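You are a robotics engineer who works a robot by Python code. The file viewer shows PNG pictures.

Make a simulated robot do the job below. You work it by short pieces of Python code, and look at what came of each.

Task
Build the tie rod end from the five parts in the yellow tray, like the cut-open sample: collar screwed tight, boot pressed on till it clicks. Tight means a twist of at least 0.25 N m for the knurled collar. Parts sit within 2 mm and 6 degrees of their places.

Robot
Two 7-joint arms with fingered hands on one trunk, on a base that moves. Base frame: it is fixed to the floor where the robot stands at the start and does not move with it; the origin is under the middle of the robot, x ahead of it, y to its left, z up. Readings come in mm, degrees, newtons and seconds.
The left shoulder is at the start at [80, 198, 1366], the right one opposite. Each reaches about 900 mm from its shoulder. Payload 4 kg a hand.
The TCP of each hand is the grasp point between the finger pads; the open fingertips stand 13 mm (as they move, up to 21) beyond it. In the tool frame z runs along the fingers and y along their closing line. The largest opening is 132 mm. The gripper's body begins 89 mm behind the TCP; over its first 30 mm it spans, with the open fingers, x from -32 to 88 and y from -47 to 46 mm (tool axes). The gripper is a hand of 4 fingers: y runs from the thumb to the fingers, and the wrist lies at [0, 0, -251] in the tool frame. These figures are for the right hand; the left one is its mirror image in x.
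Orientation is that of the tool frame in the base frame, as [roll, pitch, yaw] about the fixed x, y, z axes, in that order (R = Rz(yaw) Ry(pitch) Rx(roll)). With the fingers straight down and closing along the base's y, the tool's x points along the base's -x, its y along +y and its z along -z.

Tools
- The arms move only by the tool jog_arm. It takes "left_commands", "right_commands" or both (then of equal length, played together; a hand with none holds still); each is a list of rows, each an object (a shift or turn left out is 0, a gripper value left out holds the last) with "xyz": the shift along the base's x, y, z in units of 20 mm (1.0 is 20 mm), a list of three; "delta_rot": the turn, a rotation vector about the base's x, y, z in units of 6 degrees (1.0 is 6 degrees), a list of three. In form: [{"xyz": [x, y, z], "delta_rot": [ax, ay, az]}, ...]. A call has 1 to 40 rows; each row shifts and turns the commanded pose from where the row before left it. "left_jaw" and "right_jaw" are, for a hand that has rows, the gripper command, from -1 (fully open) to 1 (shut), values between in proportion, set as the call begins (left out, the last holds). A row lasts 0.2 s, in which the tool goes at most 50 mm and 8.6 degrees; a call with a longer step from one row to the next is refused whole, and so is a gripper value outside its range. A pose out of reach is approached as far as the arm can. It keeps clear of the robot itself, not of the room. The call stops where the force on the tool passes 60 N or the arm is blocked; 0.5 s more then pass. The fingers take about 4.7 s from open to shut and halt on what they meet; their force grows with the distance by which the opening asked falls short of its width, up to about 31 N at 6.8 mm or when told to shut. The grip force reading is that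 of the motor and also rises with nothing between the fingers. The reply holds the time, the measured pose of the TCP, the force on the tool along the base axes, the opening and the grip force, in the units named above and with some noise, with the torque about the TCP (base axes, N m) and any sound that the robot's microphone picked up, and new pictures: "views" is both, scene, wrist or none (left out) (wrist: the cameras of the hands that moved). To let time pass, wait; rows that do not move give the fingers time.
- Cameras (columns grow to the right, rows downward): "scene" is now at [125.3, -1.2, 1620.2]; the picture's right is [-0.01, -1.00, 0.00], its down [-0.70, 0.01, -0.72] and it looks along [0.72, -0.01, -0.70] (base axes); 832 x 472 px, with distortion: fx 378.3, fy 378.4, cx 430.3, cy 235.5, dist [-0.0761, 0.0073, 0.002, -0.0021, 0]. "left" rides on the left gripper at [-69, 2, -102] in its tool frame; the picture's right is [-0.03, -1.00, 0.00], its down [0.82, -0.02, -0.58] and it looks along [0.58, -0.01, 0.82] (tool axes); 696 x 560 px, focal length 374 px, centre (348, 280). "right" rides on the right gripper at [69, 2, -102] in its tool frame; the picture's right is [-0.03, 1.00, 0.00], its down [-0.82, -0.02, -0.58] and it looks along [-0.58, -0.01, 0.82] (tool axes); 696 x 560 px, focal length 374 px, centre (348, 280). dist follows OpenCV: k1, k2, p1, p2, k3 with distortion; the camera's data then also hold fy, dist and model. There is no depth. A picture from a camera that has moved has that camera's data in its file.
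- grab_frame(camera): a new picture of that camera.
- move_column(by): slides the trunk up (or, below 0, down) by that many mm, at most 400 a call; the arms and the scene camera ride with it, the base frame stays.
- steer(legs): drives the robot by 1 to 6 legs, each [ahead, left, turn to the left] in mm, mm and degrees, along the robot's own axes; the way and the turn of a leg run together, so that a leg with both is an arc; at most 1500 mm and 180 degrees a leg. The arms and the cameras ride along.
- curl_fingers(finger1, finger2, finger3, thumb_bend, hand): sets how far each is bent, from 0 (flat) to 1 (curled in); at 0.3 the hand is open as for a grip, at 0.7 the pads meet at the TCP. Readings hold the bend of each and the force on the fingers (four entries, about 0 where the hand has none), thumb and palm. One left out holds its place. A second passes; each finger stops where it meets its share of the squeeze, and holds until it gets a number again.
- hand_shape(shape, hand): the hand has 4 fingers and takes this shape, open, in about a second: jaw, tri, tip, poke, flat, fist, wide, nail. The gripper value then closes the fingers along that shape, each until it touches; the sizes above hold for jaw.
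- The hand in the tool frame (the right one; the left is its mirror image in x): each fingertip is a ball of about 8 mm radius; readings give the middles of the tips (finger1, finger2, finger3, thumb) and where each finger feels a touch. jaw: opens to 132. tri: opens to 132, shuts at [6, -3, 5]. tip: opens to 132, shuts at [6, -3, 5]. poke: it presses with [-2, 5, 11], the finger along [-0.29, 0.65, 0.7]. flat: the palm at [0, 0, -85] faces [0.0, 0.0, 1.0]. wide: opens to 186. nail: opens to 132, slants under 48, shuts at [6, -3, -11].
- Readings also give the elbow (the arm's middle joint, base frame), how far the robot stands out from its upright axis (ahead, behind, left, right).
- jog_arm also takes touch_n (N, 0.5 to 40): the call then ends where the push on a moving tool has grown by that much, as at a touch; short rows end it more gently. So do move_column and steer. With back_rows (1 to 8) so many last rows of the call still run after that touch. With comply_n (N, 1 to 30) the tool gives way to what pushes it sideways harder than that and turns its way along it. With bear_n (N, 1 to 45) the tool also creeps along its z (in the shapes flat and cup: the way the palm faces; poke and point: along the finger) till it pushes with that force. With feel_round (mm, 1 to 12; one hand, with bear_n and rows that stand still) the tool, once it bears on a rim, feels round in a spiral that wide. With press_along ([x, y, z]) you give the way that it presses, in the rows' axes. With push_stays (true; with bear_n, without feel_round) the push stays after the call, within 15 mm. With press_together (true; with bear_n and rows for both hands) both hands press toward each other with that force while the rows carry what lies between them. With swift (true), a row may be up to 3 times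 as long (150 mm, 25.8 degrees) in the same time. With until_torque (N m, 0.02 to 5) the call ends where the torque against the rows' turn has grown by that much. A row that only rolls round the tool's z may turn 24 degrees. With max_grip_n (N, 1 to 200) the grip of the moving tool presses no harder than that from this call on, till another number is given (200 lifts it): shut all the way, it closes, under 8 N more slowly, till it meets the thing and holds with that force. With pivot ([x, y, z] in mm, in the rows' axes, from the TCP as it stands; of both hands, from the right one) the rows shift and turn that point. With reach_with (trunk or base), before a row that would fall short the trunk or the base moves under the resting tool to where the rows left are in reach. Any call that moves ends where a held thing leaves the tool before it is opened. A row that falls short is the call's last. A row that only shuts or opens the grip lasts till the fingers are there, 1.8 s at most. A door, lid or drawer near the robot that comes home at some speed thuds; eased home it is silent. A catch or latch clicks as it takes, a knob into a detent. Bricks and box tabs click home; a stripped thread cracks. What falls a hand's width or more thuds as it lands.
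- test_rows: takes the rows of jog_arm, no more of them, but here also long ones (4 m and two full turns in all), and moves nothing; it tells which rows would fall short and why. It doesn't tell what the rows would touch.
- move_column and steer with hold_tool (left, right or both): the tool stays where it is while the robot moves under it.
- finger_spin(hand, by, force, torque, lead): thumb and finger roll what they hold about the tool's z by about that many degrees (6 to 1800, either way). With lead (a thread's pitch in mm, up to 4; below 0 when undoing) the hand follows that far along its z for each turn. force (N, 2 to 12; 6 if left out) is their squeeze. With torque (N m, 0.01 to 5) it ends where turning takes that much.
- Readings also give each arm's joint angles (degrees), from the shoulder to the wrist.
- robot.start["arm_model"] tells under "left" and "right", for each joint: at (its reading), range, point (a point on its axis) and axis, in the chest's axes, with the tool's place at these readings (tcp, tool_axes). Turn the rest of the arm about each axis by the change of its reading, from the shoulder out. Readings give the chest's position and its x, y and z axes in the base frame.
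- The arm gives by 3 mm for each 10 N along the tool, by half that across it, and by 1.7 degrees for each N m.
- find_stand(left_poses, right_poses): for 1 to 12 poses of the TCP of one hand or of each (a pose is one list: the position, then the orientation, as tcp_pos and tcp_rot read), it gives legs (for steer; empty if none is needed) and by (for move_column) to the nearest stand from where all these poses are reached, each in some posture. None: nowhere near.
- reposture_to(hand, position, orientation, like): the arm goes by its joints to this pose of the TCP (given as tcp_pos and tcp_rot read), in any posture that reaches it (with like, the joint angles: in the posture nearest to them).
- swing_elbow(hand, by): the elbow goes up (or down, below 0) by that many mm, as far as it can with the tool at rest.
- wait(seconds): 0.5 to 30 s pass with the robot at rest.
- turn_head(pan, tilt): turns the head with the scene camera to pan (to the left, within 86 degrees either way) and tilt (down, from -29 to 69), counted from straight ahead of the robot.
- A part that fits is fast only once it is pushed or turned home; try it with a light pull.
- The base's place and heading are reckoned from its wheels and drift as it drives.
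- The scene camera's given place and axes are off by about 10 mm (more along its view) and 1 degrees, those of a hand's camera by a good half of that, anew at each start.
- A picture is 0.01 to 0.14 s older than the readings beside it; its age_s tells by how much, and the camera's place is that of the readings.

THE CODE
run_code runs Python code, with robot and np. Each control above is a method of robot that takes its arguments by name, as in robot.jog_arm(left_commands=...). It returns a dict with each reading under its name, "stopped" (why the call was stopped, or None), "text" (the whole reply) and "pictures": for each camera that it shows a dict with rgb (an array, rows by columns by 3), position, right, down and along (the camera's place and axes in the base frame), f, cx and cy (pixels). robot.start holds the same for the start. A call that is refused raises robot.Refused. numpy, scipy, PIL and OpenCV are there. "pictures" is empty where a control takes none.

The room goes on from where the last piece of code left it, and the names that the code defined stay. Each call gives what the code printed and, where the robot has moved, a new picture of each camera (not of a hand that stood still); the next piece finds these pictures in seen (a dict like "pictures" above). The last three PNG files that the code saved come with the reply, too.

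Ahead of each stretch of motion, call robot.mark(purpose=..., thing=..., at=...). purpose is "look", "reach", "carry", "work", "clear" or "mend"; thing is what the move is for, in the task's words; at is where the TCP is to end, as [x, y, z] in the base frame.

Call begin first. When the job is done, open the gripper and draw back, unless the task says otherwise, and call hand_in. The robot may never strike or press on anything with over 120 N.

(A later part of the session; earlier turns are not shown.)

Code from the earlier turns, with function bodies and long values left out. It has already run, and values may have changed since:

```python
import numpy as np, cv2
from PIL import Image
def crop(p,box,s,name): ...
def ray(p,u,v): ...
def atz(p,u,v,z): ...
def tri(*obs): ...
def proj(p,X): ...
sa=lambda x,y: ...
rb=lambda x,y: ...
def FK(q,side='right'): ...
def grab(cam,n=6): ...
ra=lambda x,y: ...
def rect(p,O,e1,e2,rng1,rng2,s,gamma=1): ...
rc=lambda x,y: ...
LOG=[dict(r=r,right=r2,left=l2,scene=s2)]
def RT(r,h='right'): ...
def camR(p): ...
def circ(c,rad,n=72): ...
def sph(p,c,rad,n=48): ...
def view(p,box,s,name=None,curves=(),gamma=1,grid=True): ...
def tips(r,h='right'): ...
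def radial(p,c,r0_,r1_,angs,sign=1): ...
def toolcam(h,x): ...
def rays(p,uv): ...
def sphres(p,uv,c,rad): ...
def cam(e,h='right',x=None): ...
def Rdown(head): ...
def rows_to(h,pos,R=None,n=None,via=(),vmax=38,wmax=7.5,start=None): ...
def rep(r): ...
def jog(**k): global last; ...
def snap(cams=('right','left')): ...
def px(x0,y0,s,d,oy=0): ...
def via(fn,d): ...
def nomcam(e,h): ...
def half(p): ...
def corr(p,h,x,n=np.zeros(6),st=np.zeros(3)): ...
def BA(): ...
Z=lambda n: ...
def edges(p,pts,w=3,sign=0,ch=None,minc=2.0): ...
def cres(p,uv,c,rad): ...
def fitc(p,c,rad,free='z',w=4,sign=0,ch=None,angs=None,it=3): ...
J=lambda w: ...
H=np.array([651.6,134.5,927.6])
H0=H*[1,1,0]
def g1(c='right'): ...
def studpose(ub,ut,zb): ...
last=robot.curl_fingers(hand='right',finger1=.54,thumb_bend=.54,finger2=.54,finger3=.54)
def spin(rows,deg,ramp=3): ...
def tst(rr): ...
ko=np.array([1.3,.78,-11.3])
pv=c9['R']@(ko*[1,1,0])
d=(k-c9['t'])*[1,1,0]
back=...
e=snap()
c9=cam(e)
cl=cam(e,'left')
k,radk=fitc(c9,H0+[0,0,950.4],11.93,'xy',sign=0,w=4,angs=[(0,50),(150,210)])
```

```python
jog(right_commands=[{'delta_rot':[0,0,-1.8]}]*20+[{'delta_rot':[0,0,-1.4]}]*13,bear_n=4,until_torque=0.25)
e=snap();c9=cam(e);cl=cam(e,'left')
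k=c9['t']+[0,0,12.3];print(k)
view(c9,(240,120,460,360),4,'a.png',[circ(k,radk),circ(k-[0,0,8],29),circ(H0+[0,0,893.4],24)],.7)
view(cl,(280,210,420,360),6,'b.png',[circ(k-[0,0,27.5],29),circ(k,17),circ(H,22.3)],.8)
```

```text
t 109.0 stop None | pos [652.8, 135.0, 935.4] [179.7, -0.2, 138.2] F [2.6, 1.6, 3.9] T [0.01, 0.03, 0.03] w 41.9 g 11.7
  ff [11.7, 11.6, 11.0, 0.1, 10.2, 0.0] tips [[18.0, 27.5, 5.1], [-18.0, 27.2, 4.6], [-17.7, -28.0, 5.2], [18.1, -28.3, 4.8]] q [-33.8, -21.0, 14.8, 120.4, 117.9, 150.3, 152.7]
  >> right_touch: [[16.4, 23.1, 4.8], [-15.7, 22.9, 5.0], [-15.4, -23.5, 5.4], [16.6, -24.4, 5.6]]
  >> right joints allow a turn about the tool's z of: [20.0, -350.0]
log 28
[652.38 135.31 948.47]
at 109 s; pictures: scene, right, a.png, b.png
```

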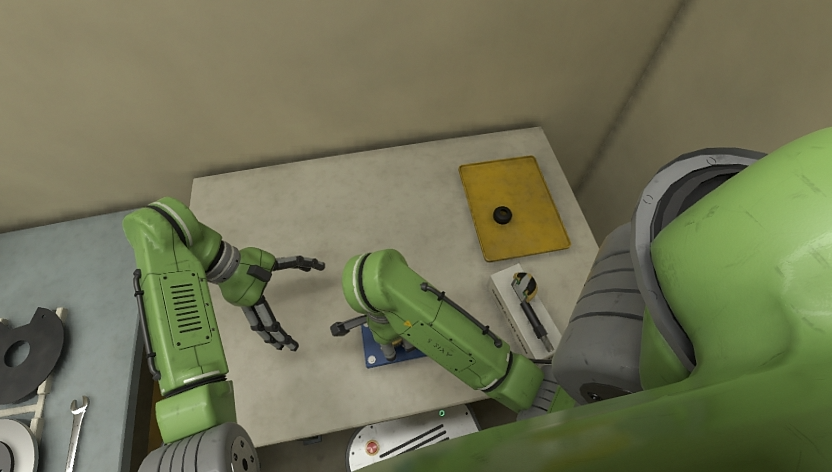

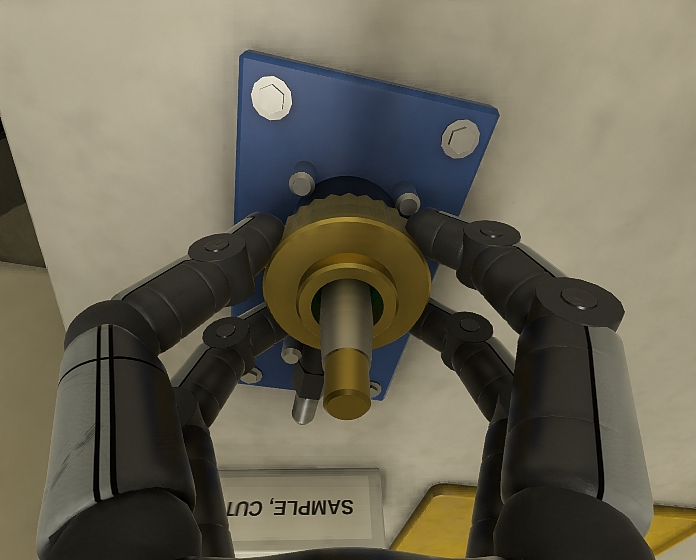

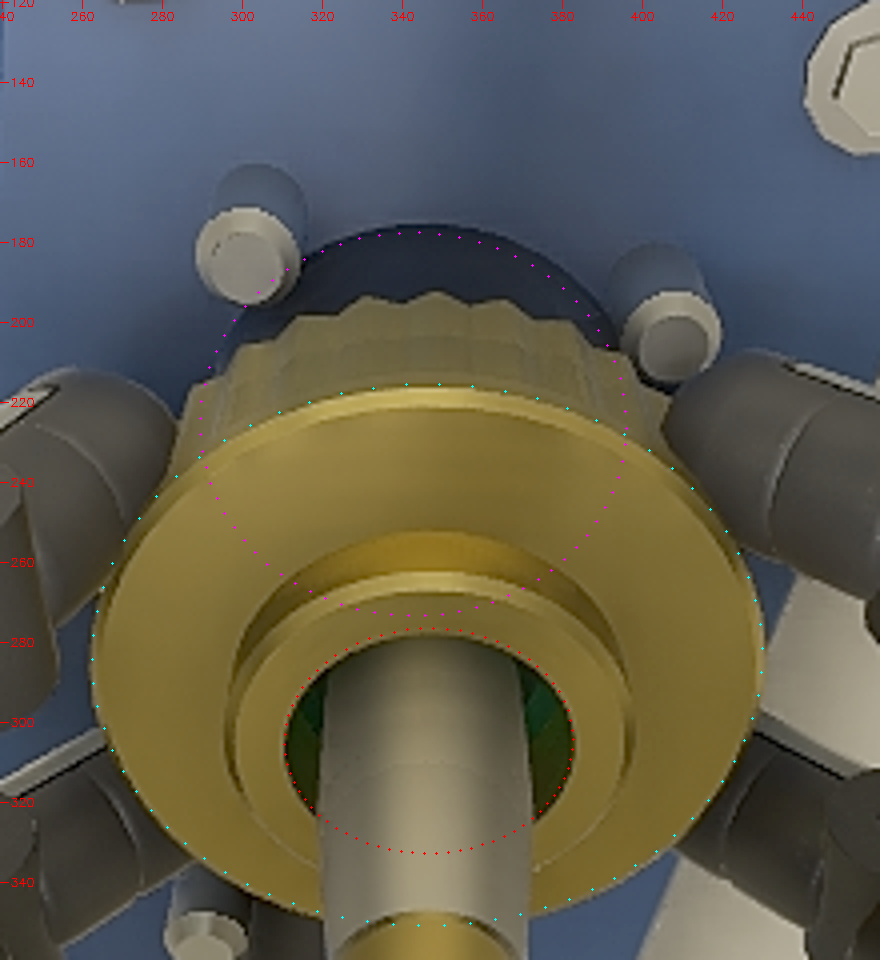

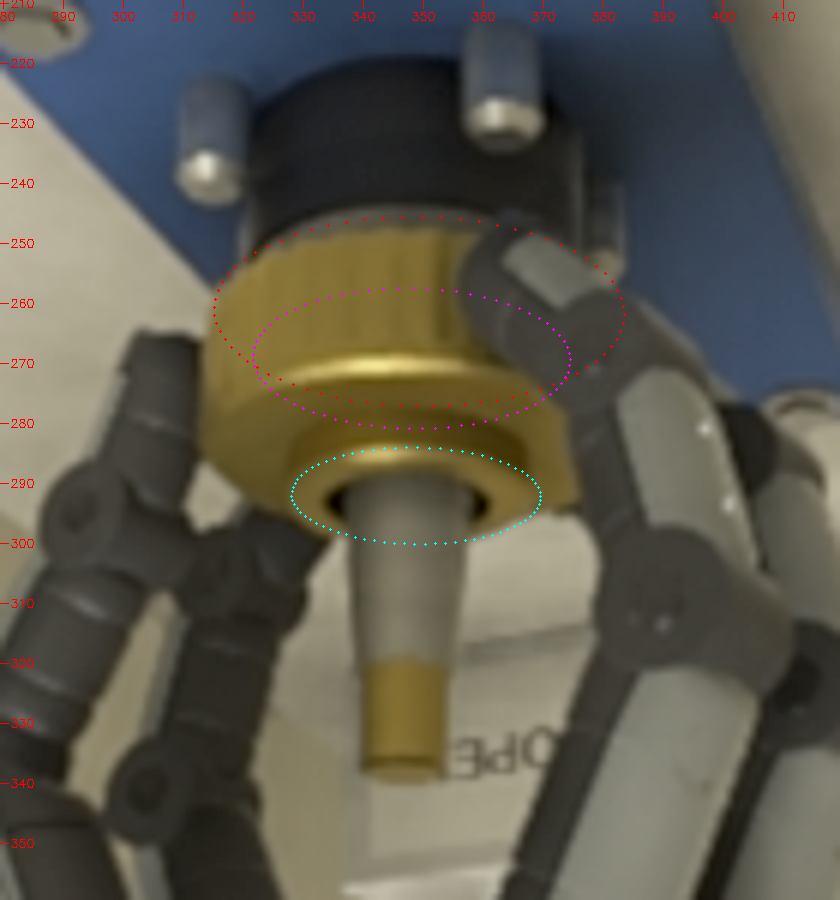

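```python
back=Z(1)+[{'xyz':[-.015,-.015,.1],'delta_rot':[0,0,1.3]}]+[{'delta_rot':[0,0,3.68]}]*14+[{'delta_rot':[0,0,1.4]}]
jog(right_commands=back,right_jaw=J(60))
jog(right_commands=Z(1),right_jaw=1,max_grip_n=12)
jog(right_commands=[{'delta_rot':[0,0,-1.2]}]*40,bear_n=4,until_torque=0.25)
e=snap();c9=cam(e);cl=cam(e,'left')
k,radk=fitc(c9,c9['t']+[0,0,11.5],11.93,'z',sign=0,w=4)
view(c9,(240,120,460,360),4,'a.png',[circ(k,radk),circ(k-[0,0,8],29),circ(H0+[0,0,893.4],24)],.7)
view(cl,(280,210,420,360),6,'b.png',[circ(k-[0,0,27.5],29),circ(k,17),circ(H,22.3)],.8)
```

```text
t 113.6 stop None | pos [651.3, 133.6, 937.5] [-180.0, 0.1, 103.6] F [-0.4, 0.5, 0.3] T [0.06, 0.01, -0.01] w 60.2 g 0.0
  ff [0.0, 0.1, 0.0, 0.1, 0.1, 0.1] tips [[18.4, 38.1, 4.8], [-18.3, 38.0, 4.9], [-17.7, -38.7, 5.2], [19.5, -38.4, 4.7]] q [-34.1, -51.1, 65.4, 86.9, 135.2, 126.5, -155.2]
  >> right joints allow a turn about the tool's z of: [350.0, -20.0]
t 115.2 stop None | pos [651.9, 134.3, 937.7] [-180.0, 0.0, 103.4] F [0.4, 0.7, -0.2] T [0.0, -0.01, 0.02] w 40.7 g 12.5
  ff [10.2, 10.2, 8.6, 0.1, 9.5, 0.0] tips [[17.9, 28.5, 5.4], [-17.8, 28.8, 5.3], [-17.8, -27.9, 5.0], [18.6, -26.9, 4.8]] q [-34.0, -51.0, 65.3, 87.0, 135.2, 126.4, -155.0]
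  >> left_mean force: [-0.04, -0.1, 0.0]
  >> right_mean force: [0.49, 0.1, 0.18]
  >> right_touch: [[14.9, 25.7, 5.5], [-15.9, 24.2, 5.6], [-15.6, -22.9, 5.7], [16.4, -22.9, 5.1]]
  >> right joints allow a turn about the tool's z of: [350.0, -20.0]
t 123.8 stop None | pos [651.4, 135.8, 935.7] [179.7, 0.0, 175.4] F [2.3, -0.9, 3.8] T [-0.13, 0.02, 0.07] w 42.2 g 12.0
  ff [10.3, 11.4, 12.3, 0.0, 11.3, 0.1] tips [[17.8, 27.7, 5.3], [-18.2, 27.4, 4.6], [-17.8, -27.9, 5.0], [18.1, -27.9, 6.1]] q [-34.0, -23.1, 18.5, 117.9, 119.3, 148.5, 117.1]
  >> right_touch: [[15.0, 24.4, 4.7], [-15.5, 23.4, 4.8], [-15.5, -23.2, 5.0], [15.6, -23.3, 5.8]]
  >> right joints allow a turn about the tool's z of: [60.0, -310.0]
log 29
circle [651.38 136.24 948.74] 11.93 n 54 mad 0.03 rel tcp [ 0.12  0.38 13.38]
at 124 s; pictures: scene, right, a.png, b.png
```

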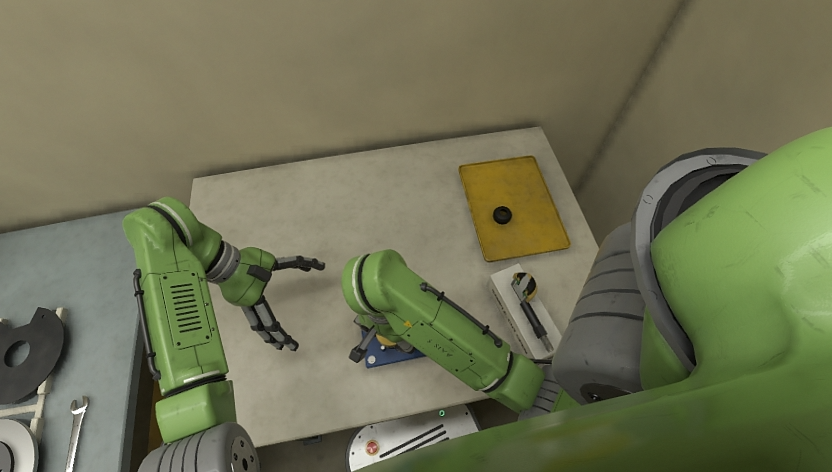

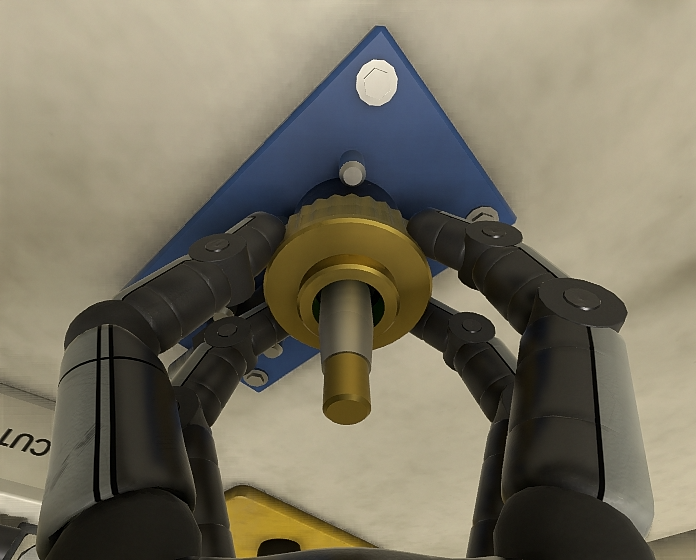

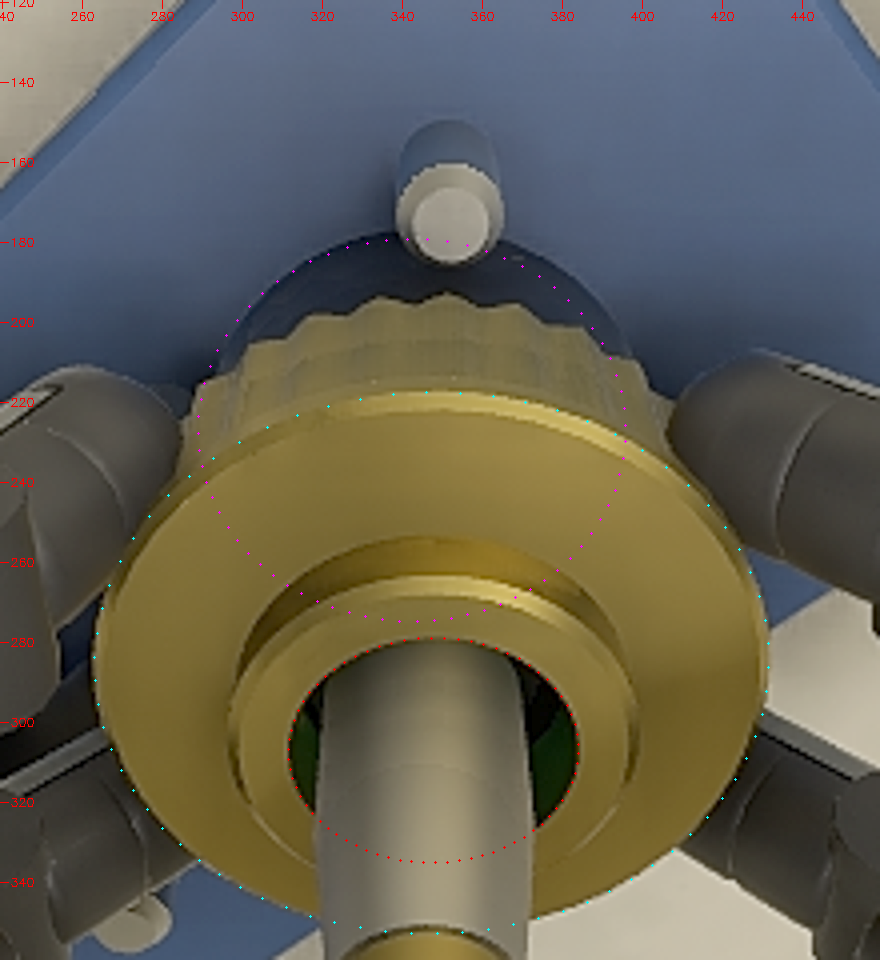

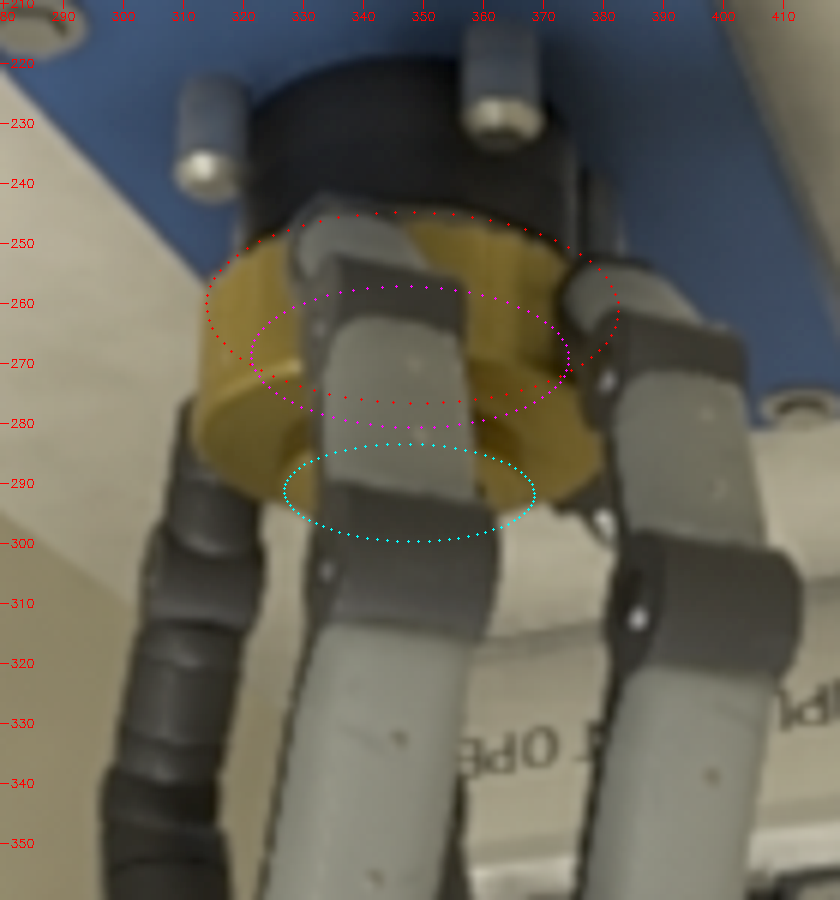

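```python
jog(right_commands=[{'delta_rot':[0,0,-.85]}]*10,bear_n=4,until_torque=0.25)
e=snap();c9=cam(e);cl=cam(e,'left')
view(c9,(240,120,460,440),3,'a.png',[],.7)
view(cl,(280,210,420,360),6,'b.png',[],.8)
```

```text
t 126.2 stop None | pos [651.0, 135.6, 935.5] [-179.8, 0.0, 124.4] F [1.7, -1.6, 4.9] T [-0.02, 0.0, 0.02] w 41.6 g 11.9
  ff [10.6, 11.2, 11.1, 0.0, 10.6, 0.1] tips [[17.8, 27.7, 5.3], [-18.2, 27.4, 4.6], [-17.8, -27.9, 5.0], [18.1, -27.9, 4.8]] q [-33.8, -18.6, 11.1, 121.9, 116.4, 152.2, 164.9]
  >> right_touch: [[14.5, 23.6, 4.4], [-16.2, 22.0, 4.8], [-14.5, -23.4, 4.6], [16.5, -23.0, 4.9]]
  >> right joints allow a turn about the tool's z of: [10.0, -360.0]
log 30
at 126 s; pictures: scene, right, a.png, b.png
```

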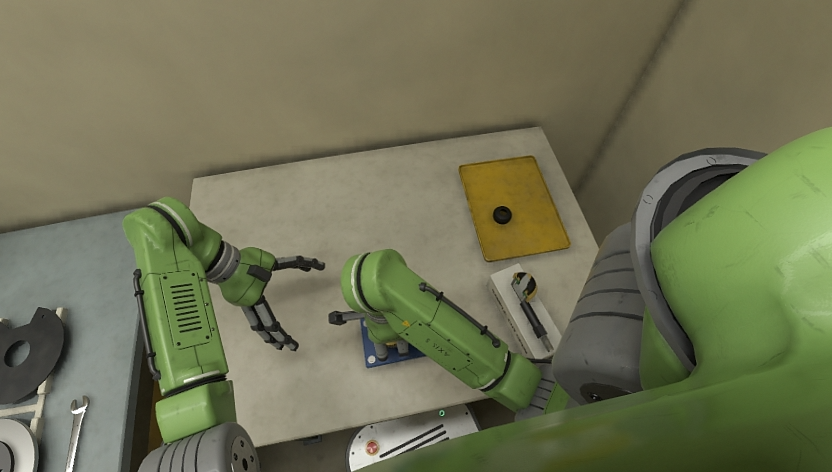

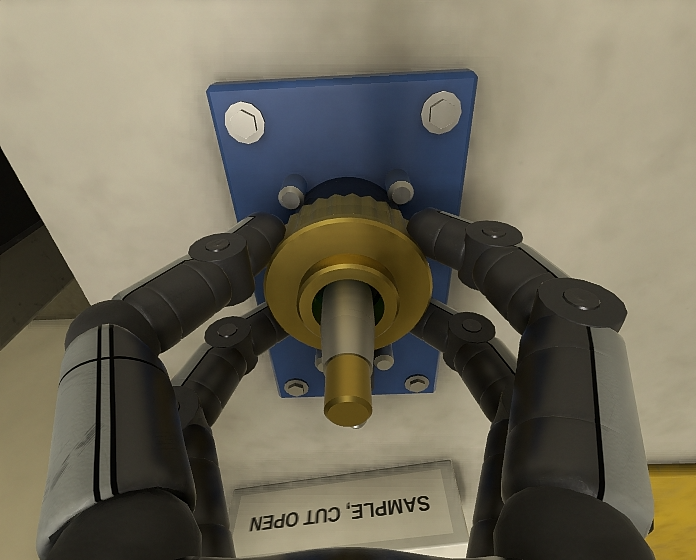

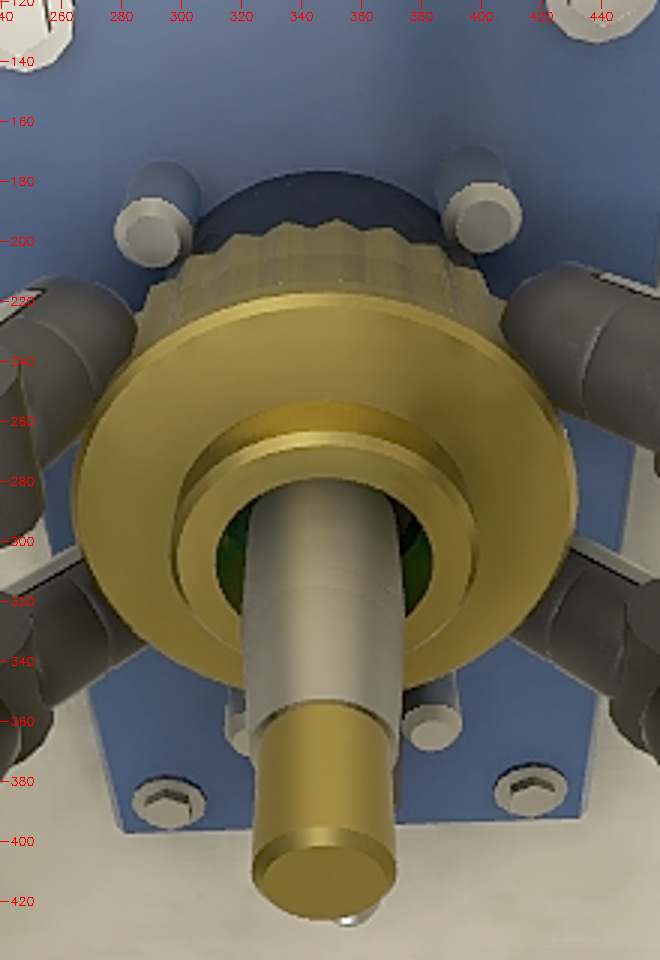

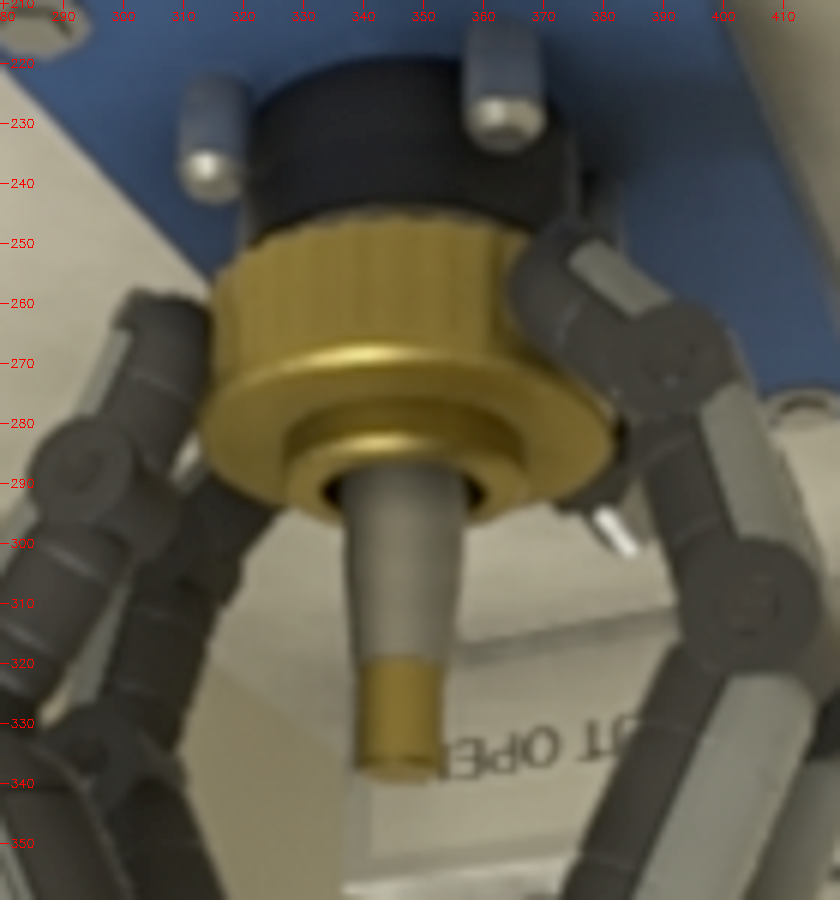

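```python
back=Z(1)+[{'xyz':[.01,-.03,.08],'delta_rot':[0,0,1.3]}]+[{'delta_rot':[0,0,3.8]}]*8+[{'delta_rot':[0,0,1.6]}]
jog(right_commands=back,right_jaw=J(60))
jog(right_commands=Z(1),right_jaw=1,max_grip_n=12)
jog(right_commands=[{'delta_rot':[0,0,-.82]}]*40,bear_n=4,until_torque=0.25)
e=snap();c9=cam(e);cl=cam(e,'left')
view(c9,(240,120,460,440),3,'a.png',[],.7)
view(cl,(280,210,420,360),6,'b.png',[],.8)
```

```text
t 129.8 stop None | pos [651.1, 133.0, 935.1] [179.8, 0.0, -35.3] F [0.2, -0.4, 0.2] T [-0.03, 0.01, 0.0] w 60.0 g 0.0
  ff [0.0, 0.0, 0.1, 0.0, 0.0, 0.0] tips [[18.0, 38.3, 4.9], [-17.9, 37.8, 4.8], [-18.7, -38.0, 4.5], [18.8, -36.2, 4.9]] q [-33.9, -36.8, 42.2, 102.8, 126.7, 139.1, -24.9]
  >> right joints allow a turn about the tool's z of: [210.0, -160.0]
t 131.5 stop None | pos [651.0, 134.0, 935.3] [179.8, -0.1, -35.6] F [-0.8, 0.9, -0.1] T [-0.01, 0.02, -0.01] w 43.7 g 12.3
  ff [9.3, 10.0, 10.4, 0.0, 9.8, 0.1] tips [[18.2, 28.0, 4.5], [-18.2, 28.3, 4.0], [-18.2, -28.9, 5.7], [18.3, -28.7, 5.4]] q [-34.0, -36.6, 42.0, 102.8, 126.7, 139.0, -24.5]
  >> left_mean force: [0.08, 0.02, 0.03]
  >> right_mean force: [-0.2, 0.19, 0.11]
  >> right_touch: [[15.5, 23.7, 5.7], [-15.1, 24.3, 5.4], [-15.6, -25.7, 4.7], [15.5, -24.5, 4.4]]
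  >> right joints allow a turn about the tool's z of: [210.0, -160.0]
t 140.0 stop None | pos [651.4, 134.6, 933.6] [179.7, -0.4, 127.7] F [1.3, 0.9, 4.6] T [0.02, -0.02, 0.03] w 43.5 g 11.5
  ff [11.0, 12.4, 9.9, 0.1, 9.7, 0.1] tips [[18.2, 28.0, 4.5], [-18.0, 28.3, 4.3], [-18.2, -28.9, 5.7], [18.5, -27.9, 4.8]] q [-33.8, -18.6, 10.1, 122.7, 117.9, 150.4, 163.1]
  >> right_touch: [[15.3, 24.0, 5.0], [-14.7, 24.9, 5.0], [-14.3, -25.6, 4.8], [14.8, -25.3, 4.3]]
  >> right joints allow a turn about the tool's z of: [10.0, -360.0]
log 31
at 140 s; pictures: scene, right, a.png, b.png
```

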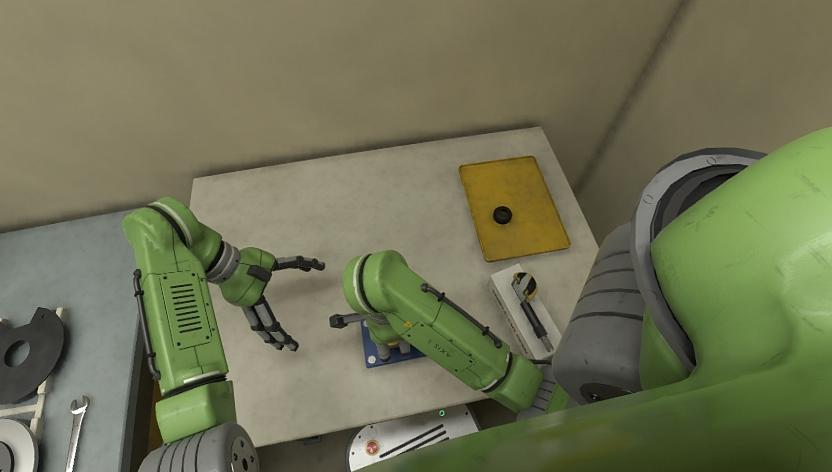

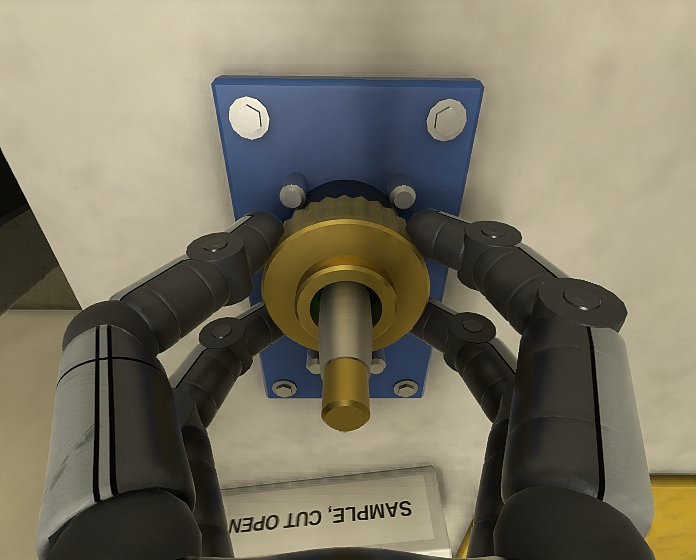

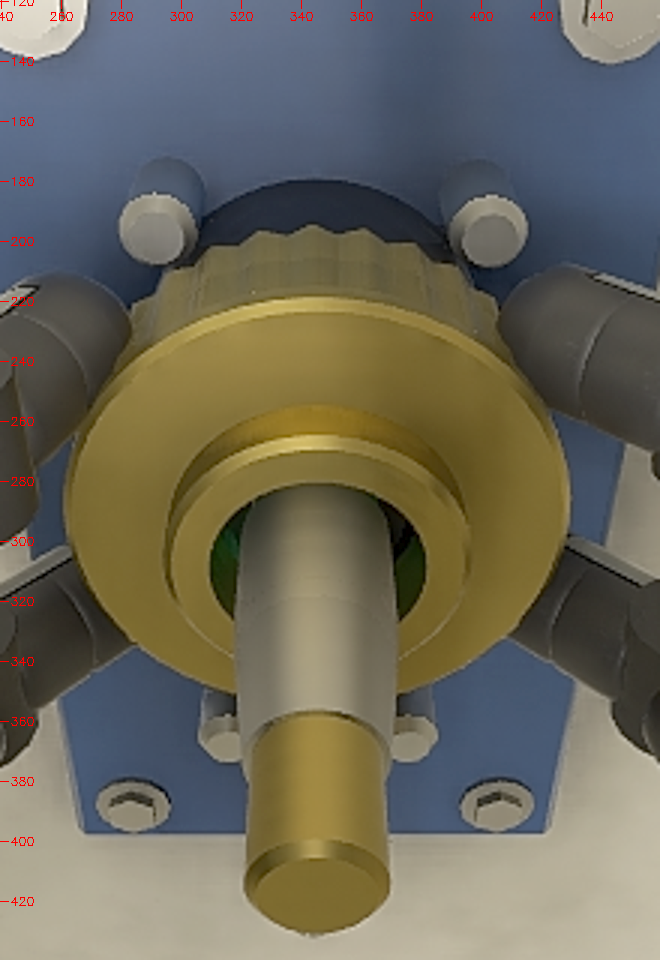

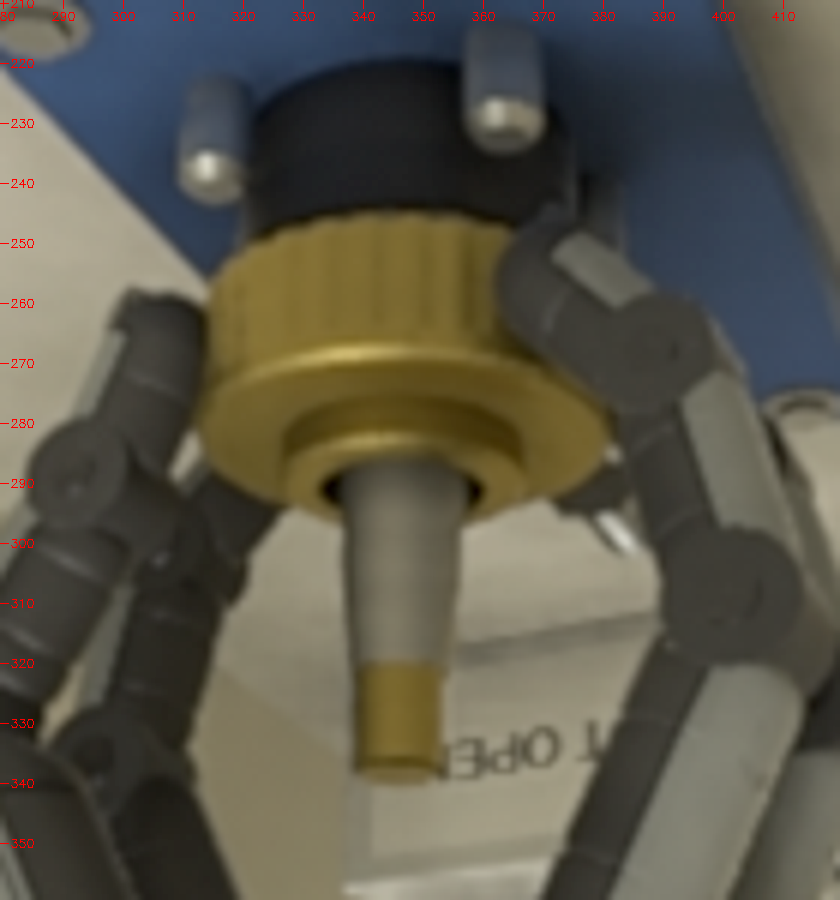

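```python
back=Z(1)+[{'xyz':[.005,0,.1],'delta_rot':[0,0,1.3]}]+[{'delta_rot':[0,0,3.8]}]*11+[{'delta_rot':[0,0,1.6]}]
jog(right_commands=back,right_jaw=J(60))
jog(right_commands=Z(1),right_jaw=1,max_grip_n=12)
jog(right_commands=[{'delta_rot':[0,0,-1.0]}]*40,bear_n=4,until_torque=0.25)
e=snap();c9=cam(e);cl=cam(e,'left')
view(c9,(240,120,460,440),3,'a.png',[],.7)
view(cl,(280,210,420,360),6,'b.png',[],.8)
```

```text
t 144.1 stop None | pos [651.9, 133.8, 935.3] [179.9, -0.3, 35.8] F [-0.5, 0.1, 0.4] T [0.03, 0.0, 0.04] w 60.2 g 0.0
  ff [0.0, 0.0, 0.0, 0.0, 0.0, 0.0] tips [[18.5, 38.3, 4.6], [-17.9, 37.8, 3.8], [-18.5, -38.4, 4.7], [17.3, -38.2, 4.8]] q [-34.3, -43.0, 52.1, 96.1, 130.8, 132.9, -91.5]
  >> right joints allow a turn about the tool's z of: [280.0, -90.0]
t 145.6 stop None | pos [651.9, 133.5, 934.8] [179.9, -0.1, 35.8] F [0.5, -0.5, 1.1] T [-0.01, 0.0, 0.01] w 44.1 g 12.2
  ff [10.7, 8.9, 9.5, 0.1, 9.0, 0.0] tips [[17.8, 28.8, 4.6], [-17.6, 28.7, 3.7], [-18.0, -28.7, 5.0], [18.4, -29.1, 4.5]] q [-34.3, -42.9, 51.9, 96.2, 130.9, 132.8, -91.2]
  >> left_mean force: [-0.01, 0.09, 0.01]
  >> right_mean force: [-0.07, 0.22, 0.02]
  >> right_touch: [[15.6, 25.1, 4.9], [-14.6, 24.9, 3.7], [-15.0, -25.2, 4.7], [14.7, -24.5, 3.7]]
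  >> right joints allow a turn about the tool's z of: [280.0, -90.0]
t 154.1 stop None | pos [652.6, 134.9, 932.5] [179.7, -0.1, 155.9] F [2.3, 1.1, 4.5] T [-0.02, 0.01, 0.05] w 43.8 g 11.8
  ff [11.3, 10.8, 11.9, 0.0, 10.1, 0.0] tips [[17.8, 28.8, 4.6], [-18.4, 28.1, 5.3], [-18.2, -27.6, 5.3], [18.0, -28.8, 3.7]] q [-33.9, -20.6, 13.8, 120.3, 118.8, 149.0, 136.1]
  >> right_touch: [[16.9, 24.4, 5.5], [-14.8, 24.5, 4.5], [-15.3, -24.7, 4.7], [15.0, -25.5, 4.1]]
  >> right joints allow a turn about the tool's z of: [40.0, -330.0]
log 32
at 154 s; pictures: scene, right, a.png, b.png
```

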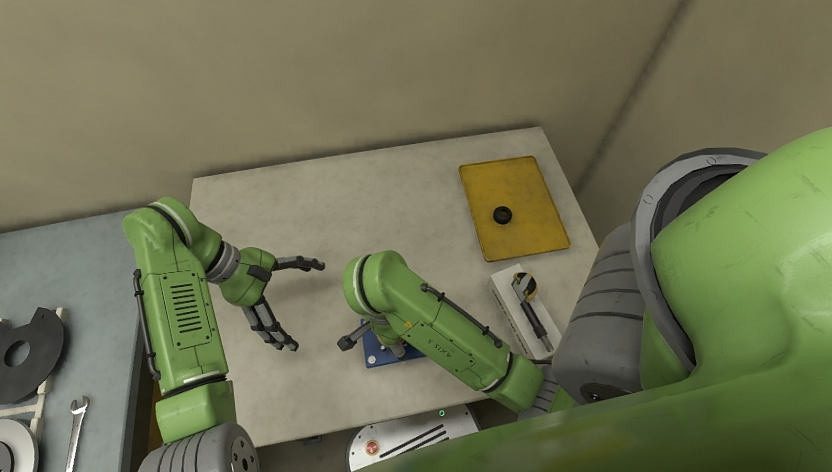

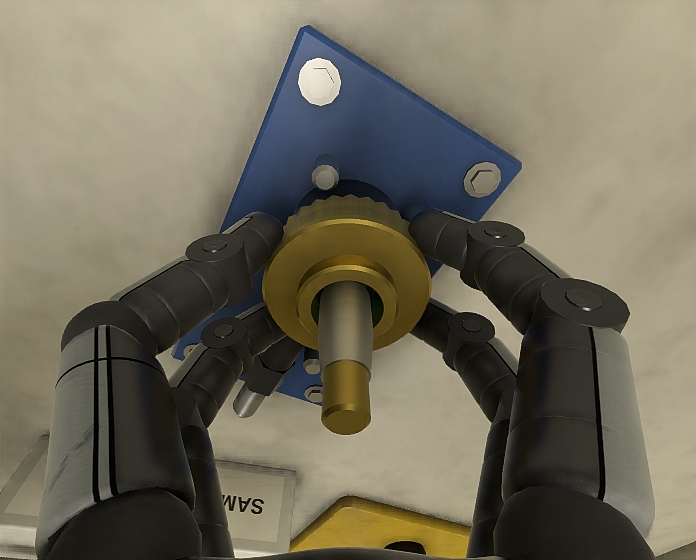

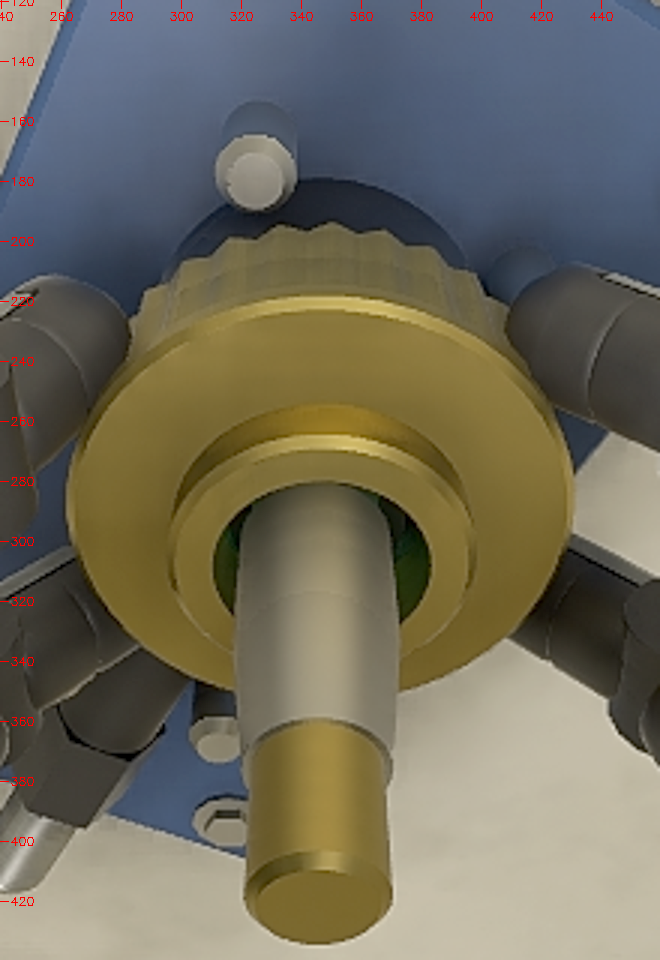

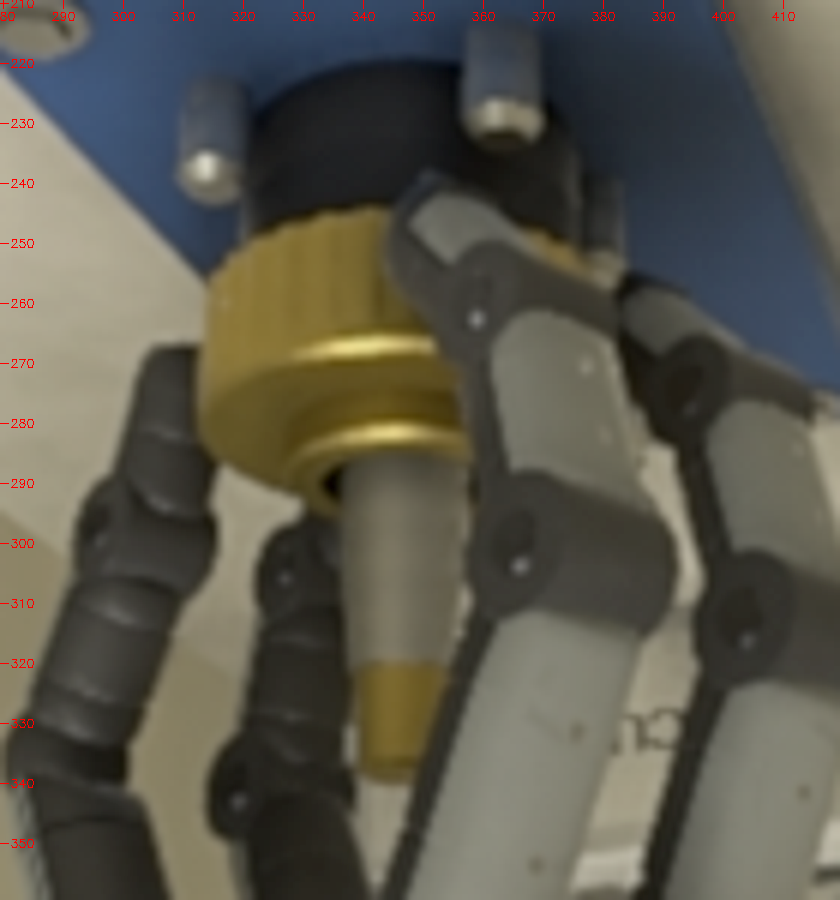

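```python
jog(right_commands=[{'delta_rot':[0,0,-.75]}]*7,bear_n=4,until_torque=0.25)
if last['stopped'] is None and last['right_wrist_torque'][2]<.15:
    back=Z(1)+[{'xyz':[0,0,.11],'delta_rot':[0,0,1.3]}]+[{'delta_rot':[0,0,3.8]}]*10+[{'delta_rot':[0,0,1.6]}]
    jog(right_commands=back,right_jaw=J(60))
    jog(right_commands=Z(1),right_jaw=1,max_grip_n=12)
    jog(right_commands=[{'delta_rot':[0,0,-1.0]}]*40,bear_n=4,until_torque=0.25)
e=snap();c9=cam(e);cl=cam(e,'left')
view(c9,(240,120,460,440),3,'a.png',[],.7)
view(cl,(280,210,420,360),6,'b.png',[],.8)
```

```text
t 156.0 stop None | pos [652.3, 134.8, 932.3] [180.0, -0.1, 124.5] F [0.8, -0.5, 6.2] T [0.05, -0.03, 0.14] w 43.8 g 11.9
  ff [12.4, 9.2, 12.3, 0.0, 10.0, 0.1] tips [[17.8, 28.8, 4.6], [-18.4, 28.1, 5.3], [-18.2, -27.6, 5.3], [18.0, -28.8, 3.7]] q [-33.7, -18.2, 9.5, 122.7, 118.0, 150.4, 166.2]
  >> right_touch: [[16.6, 23.4, 5.7], [-15.4, 24.3, 5.4], [-14.3, -23.4, 4.5], [14.6, -24.8, 4.9]]
  >> right joints allow a turn about the tool's z of: [0.0, -360.0]
t 159.9 stop None | pos [651.8, 134.6, 933.8] [179.7, -0.1, 9.7] F [0.1, 0.8, 1.1] T [0.0, -0.04, 0.01] w 60.1 g 0.1
  ff [0.0, 0.0, 0.0, 0.0, 0.0, 0.1] tips [[17.9, 38.3, 6.2], [-18.2, 38.1, 5.1], [-16.9, -38.4, 5.1], [19.4, -37.6, 5.1]] q [-34.2, -40.1, 47.8, 98.8, 128.9, 135.7, -67.4]
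  >> right joints allow a turn about the tool's z of: [250.0, -110.0]
t 161.3 stop None | pos [651.8, 134.8, 933.6] [179.8, -0.3, 9.8] F [-0.9, -0.1, 0.0] T [0.07, -0.02, 0.03] w 43.3 g 12.3
  ff [10.2, 9.7, 8.9, 0.0, 9.9, 0.0] tips [[17.5, 29.0, 5.1], [-18.5, 27.8, 4.9], [-18.0, -27.9, 5.1], [18.7, -28.9, 5.3]] q [-34.4, -40.1, 47.6, 99.0, 129.0, 135.4, -67.1]
  >> left_mean force: [-0.09, -0.03, -0.16]
  >> right_mean force: [0.1, -0.11, 0.09]
  >> right_touch: [[15.2, 25.4, 5.2], [-15.0, 23.9, 5.0], [-15.4, -23.4, 5.5], [15.9, -24.7, 4.1]]
  >> right joints allow a turn about the tool's z of: [250.0, -110.0]
t 162.7 stop stopped in row 4 (right hand): the torque grew by the amount asked; the commanded pose is now the measured one | pos [652.3, 134.2, 933.3] [-179.8, -0.2, -6.7] F [1.1, -0.6, 1.5] T [-0.01, -0.05, -0.07] w 42.8 g 12.5
  ff [12.6, 11.4, 9.7, 0.0, 10.9, 0.0] tips [[17.5, 29.0, 5.1], [-18.5, 27.8, 4.9], [-18.0, -27.9, 5.1], [18.7, -28.9, 5.3]] q [-34.0, -38.4, 44.7, 100.9, 128.5, 136.2, -51.5]
  >> right_touch: [[15.0, 25.6, 4.6], [-14.4, 24.1, 4.9], [-15.3, -23.8, 4.6], [15.9, -25.8, 4.2]]
  >> right joints allow a turn about the tool's z of: [230.0, -130.0]
  >> stopped in row 4 (right hand): the torque grew by the amount asked; the commanded pose is now the measured one
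log 33
at 163 s; pictures: scene, right, a.png, b.png
```

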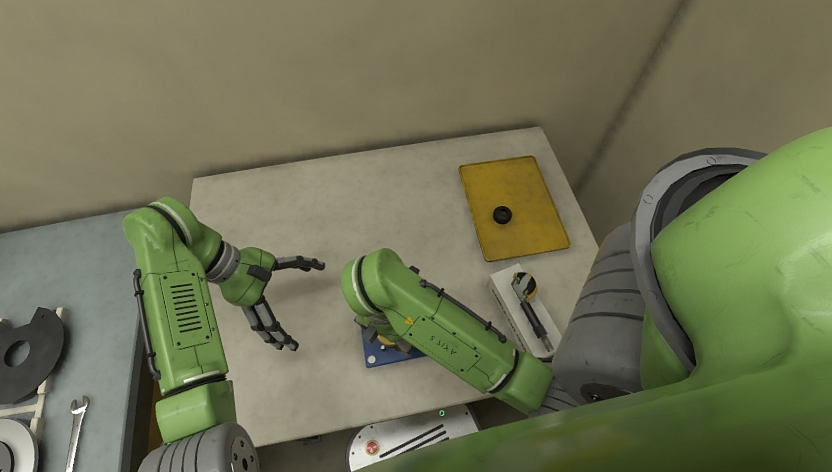

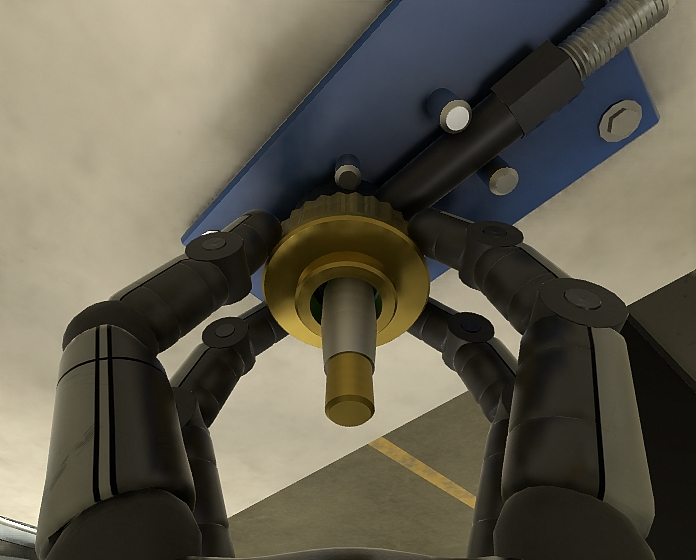

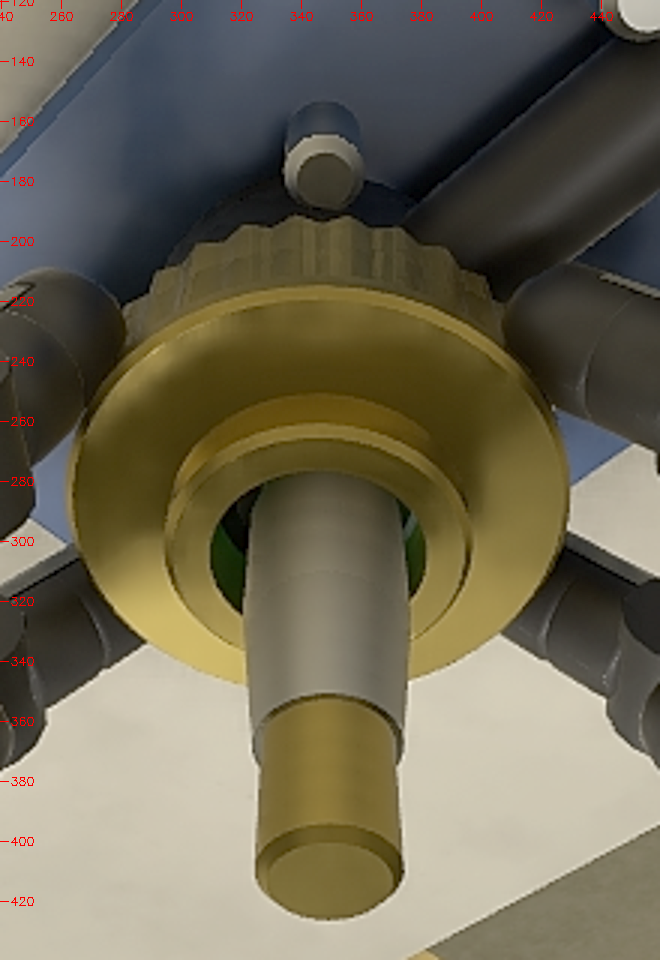

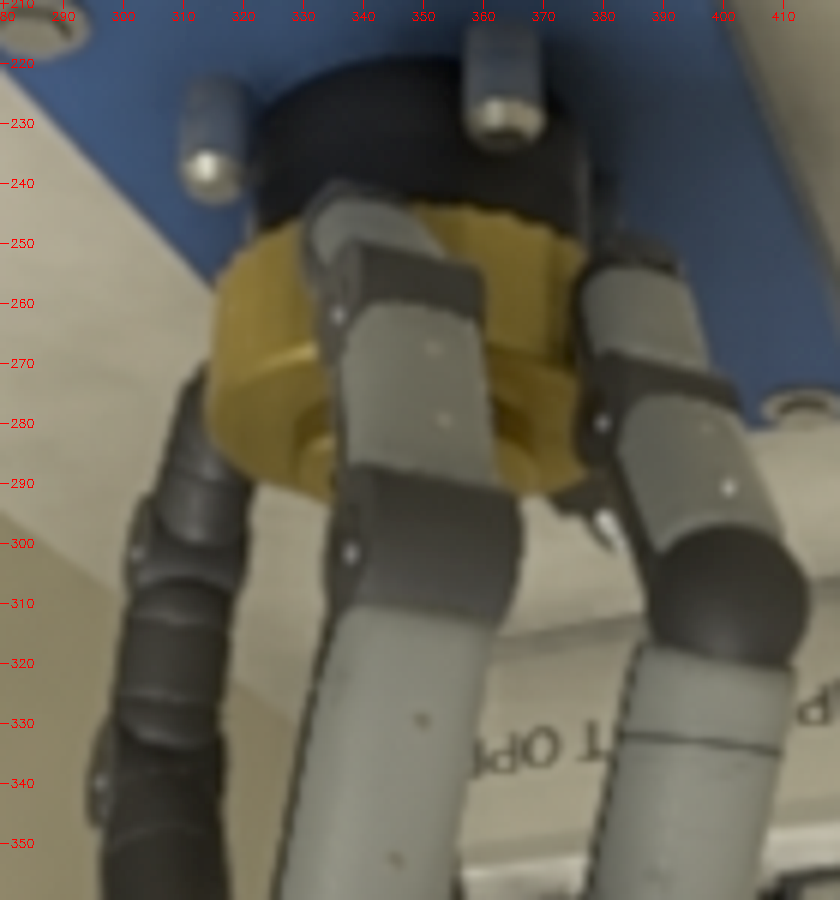

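```python
jog(right_commands=[{'delta_rot':[0,0,-.25]}]*5,until_torque=0.55)
e=snap();c9=cam(e);cl=cam(e,'left')
Image.fromarray(np.hstack([view(q['right'],(240,120,460,440),3,None,[],.7) for q in LOG[-2:]])).save('a.png')
```

```text
t 164.4 stop None | pos [652.6, 134.6, 933.3] [-179.8, -0.3, -13.6] F [1.6, 0.8, 1.3] T [0.01, -0.08, 0.47] w 42.8 g 12.4
  ff [16.5, 8.7, 16.0, 0.0, 9.8, 0.0] tips [[18.4, 27.9, 5.6], [-18.1, 27.1, 4.8], [-18.0, -27.9, 5.1], [19.0, -30.1, 4.9]] q [-34.1, -37.7, 43.6, 101.6, 128.0, 136.8, -45.0]
  >> right_touch: [[15.0, 23.6, 4.9], [-14.5, 23.3, 5.0], [-14.5, -25.3, 4.7], [14.9, -25.7, 4.8]]
  >> right joints allow a turn about the tool's z of: [230.0, -140.0]
log 34
at 164 s; pictures: scene, right, a.png
```

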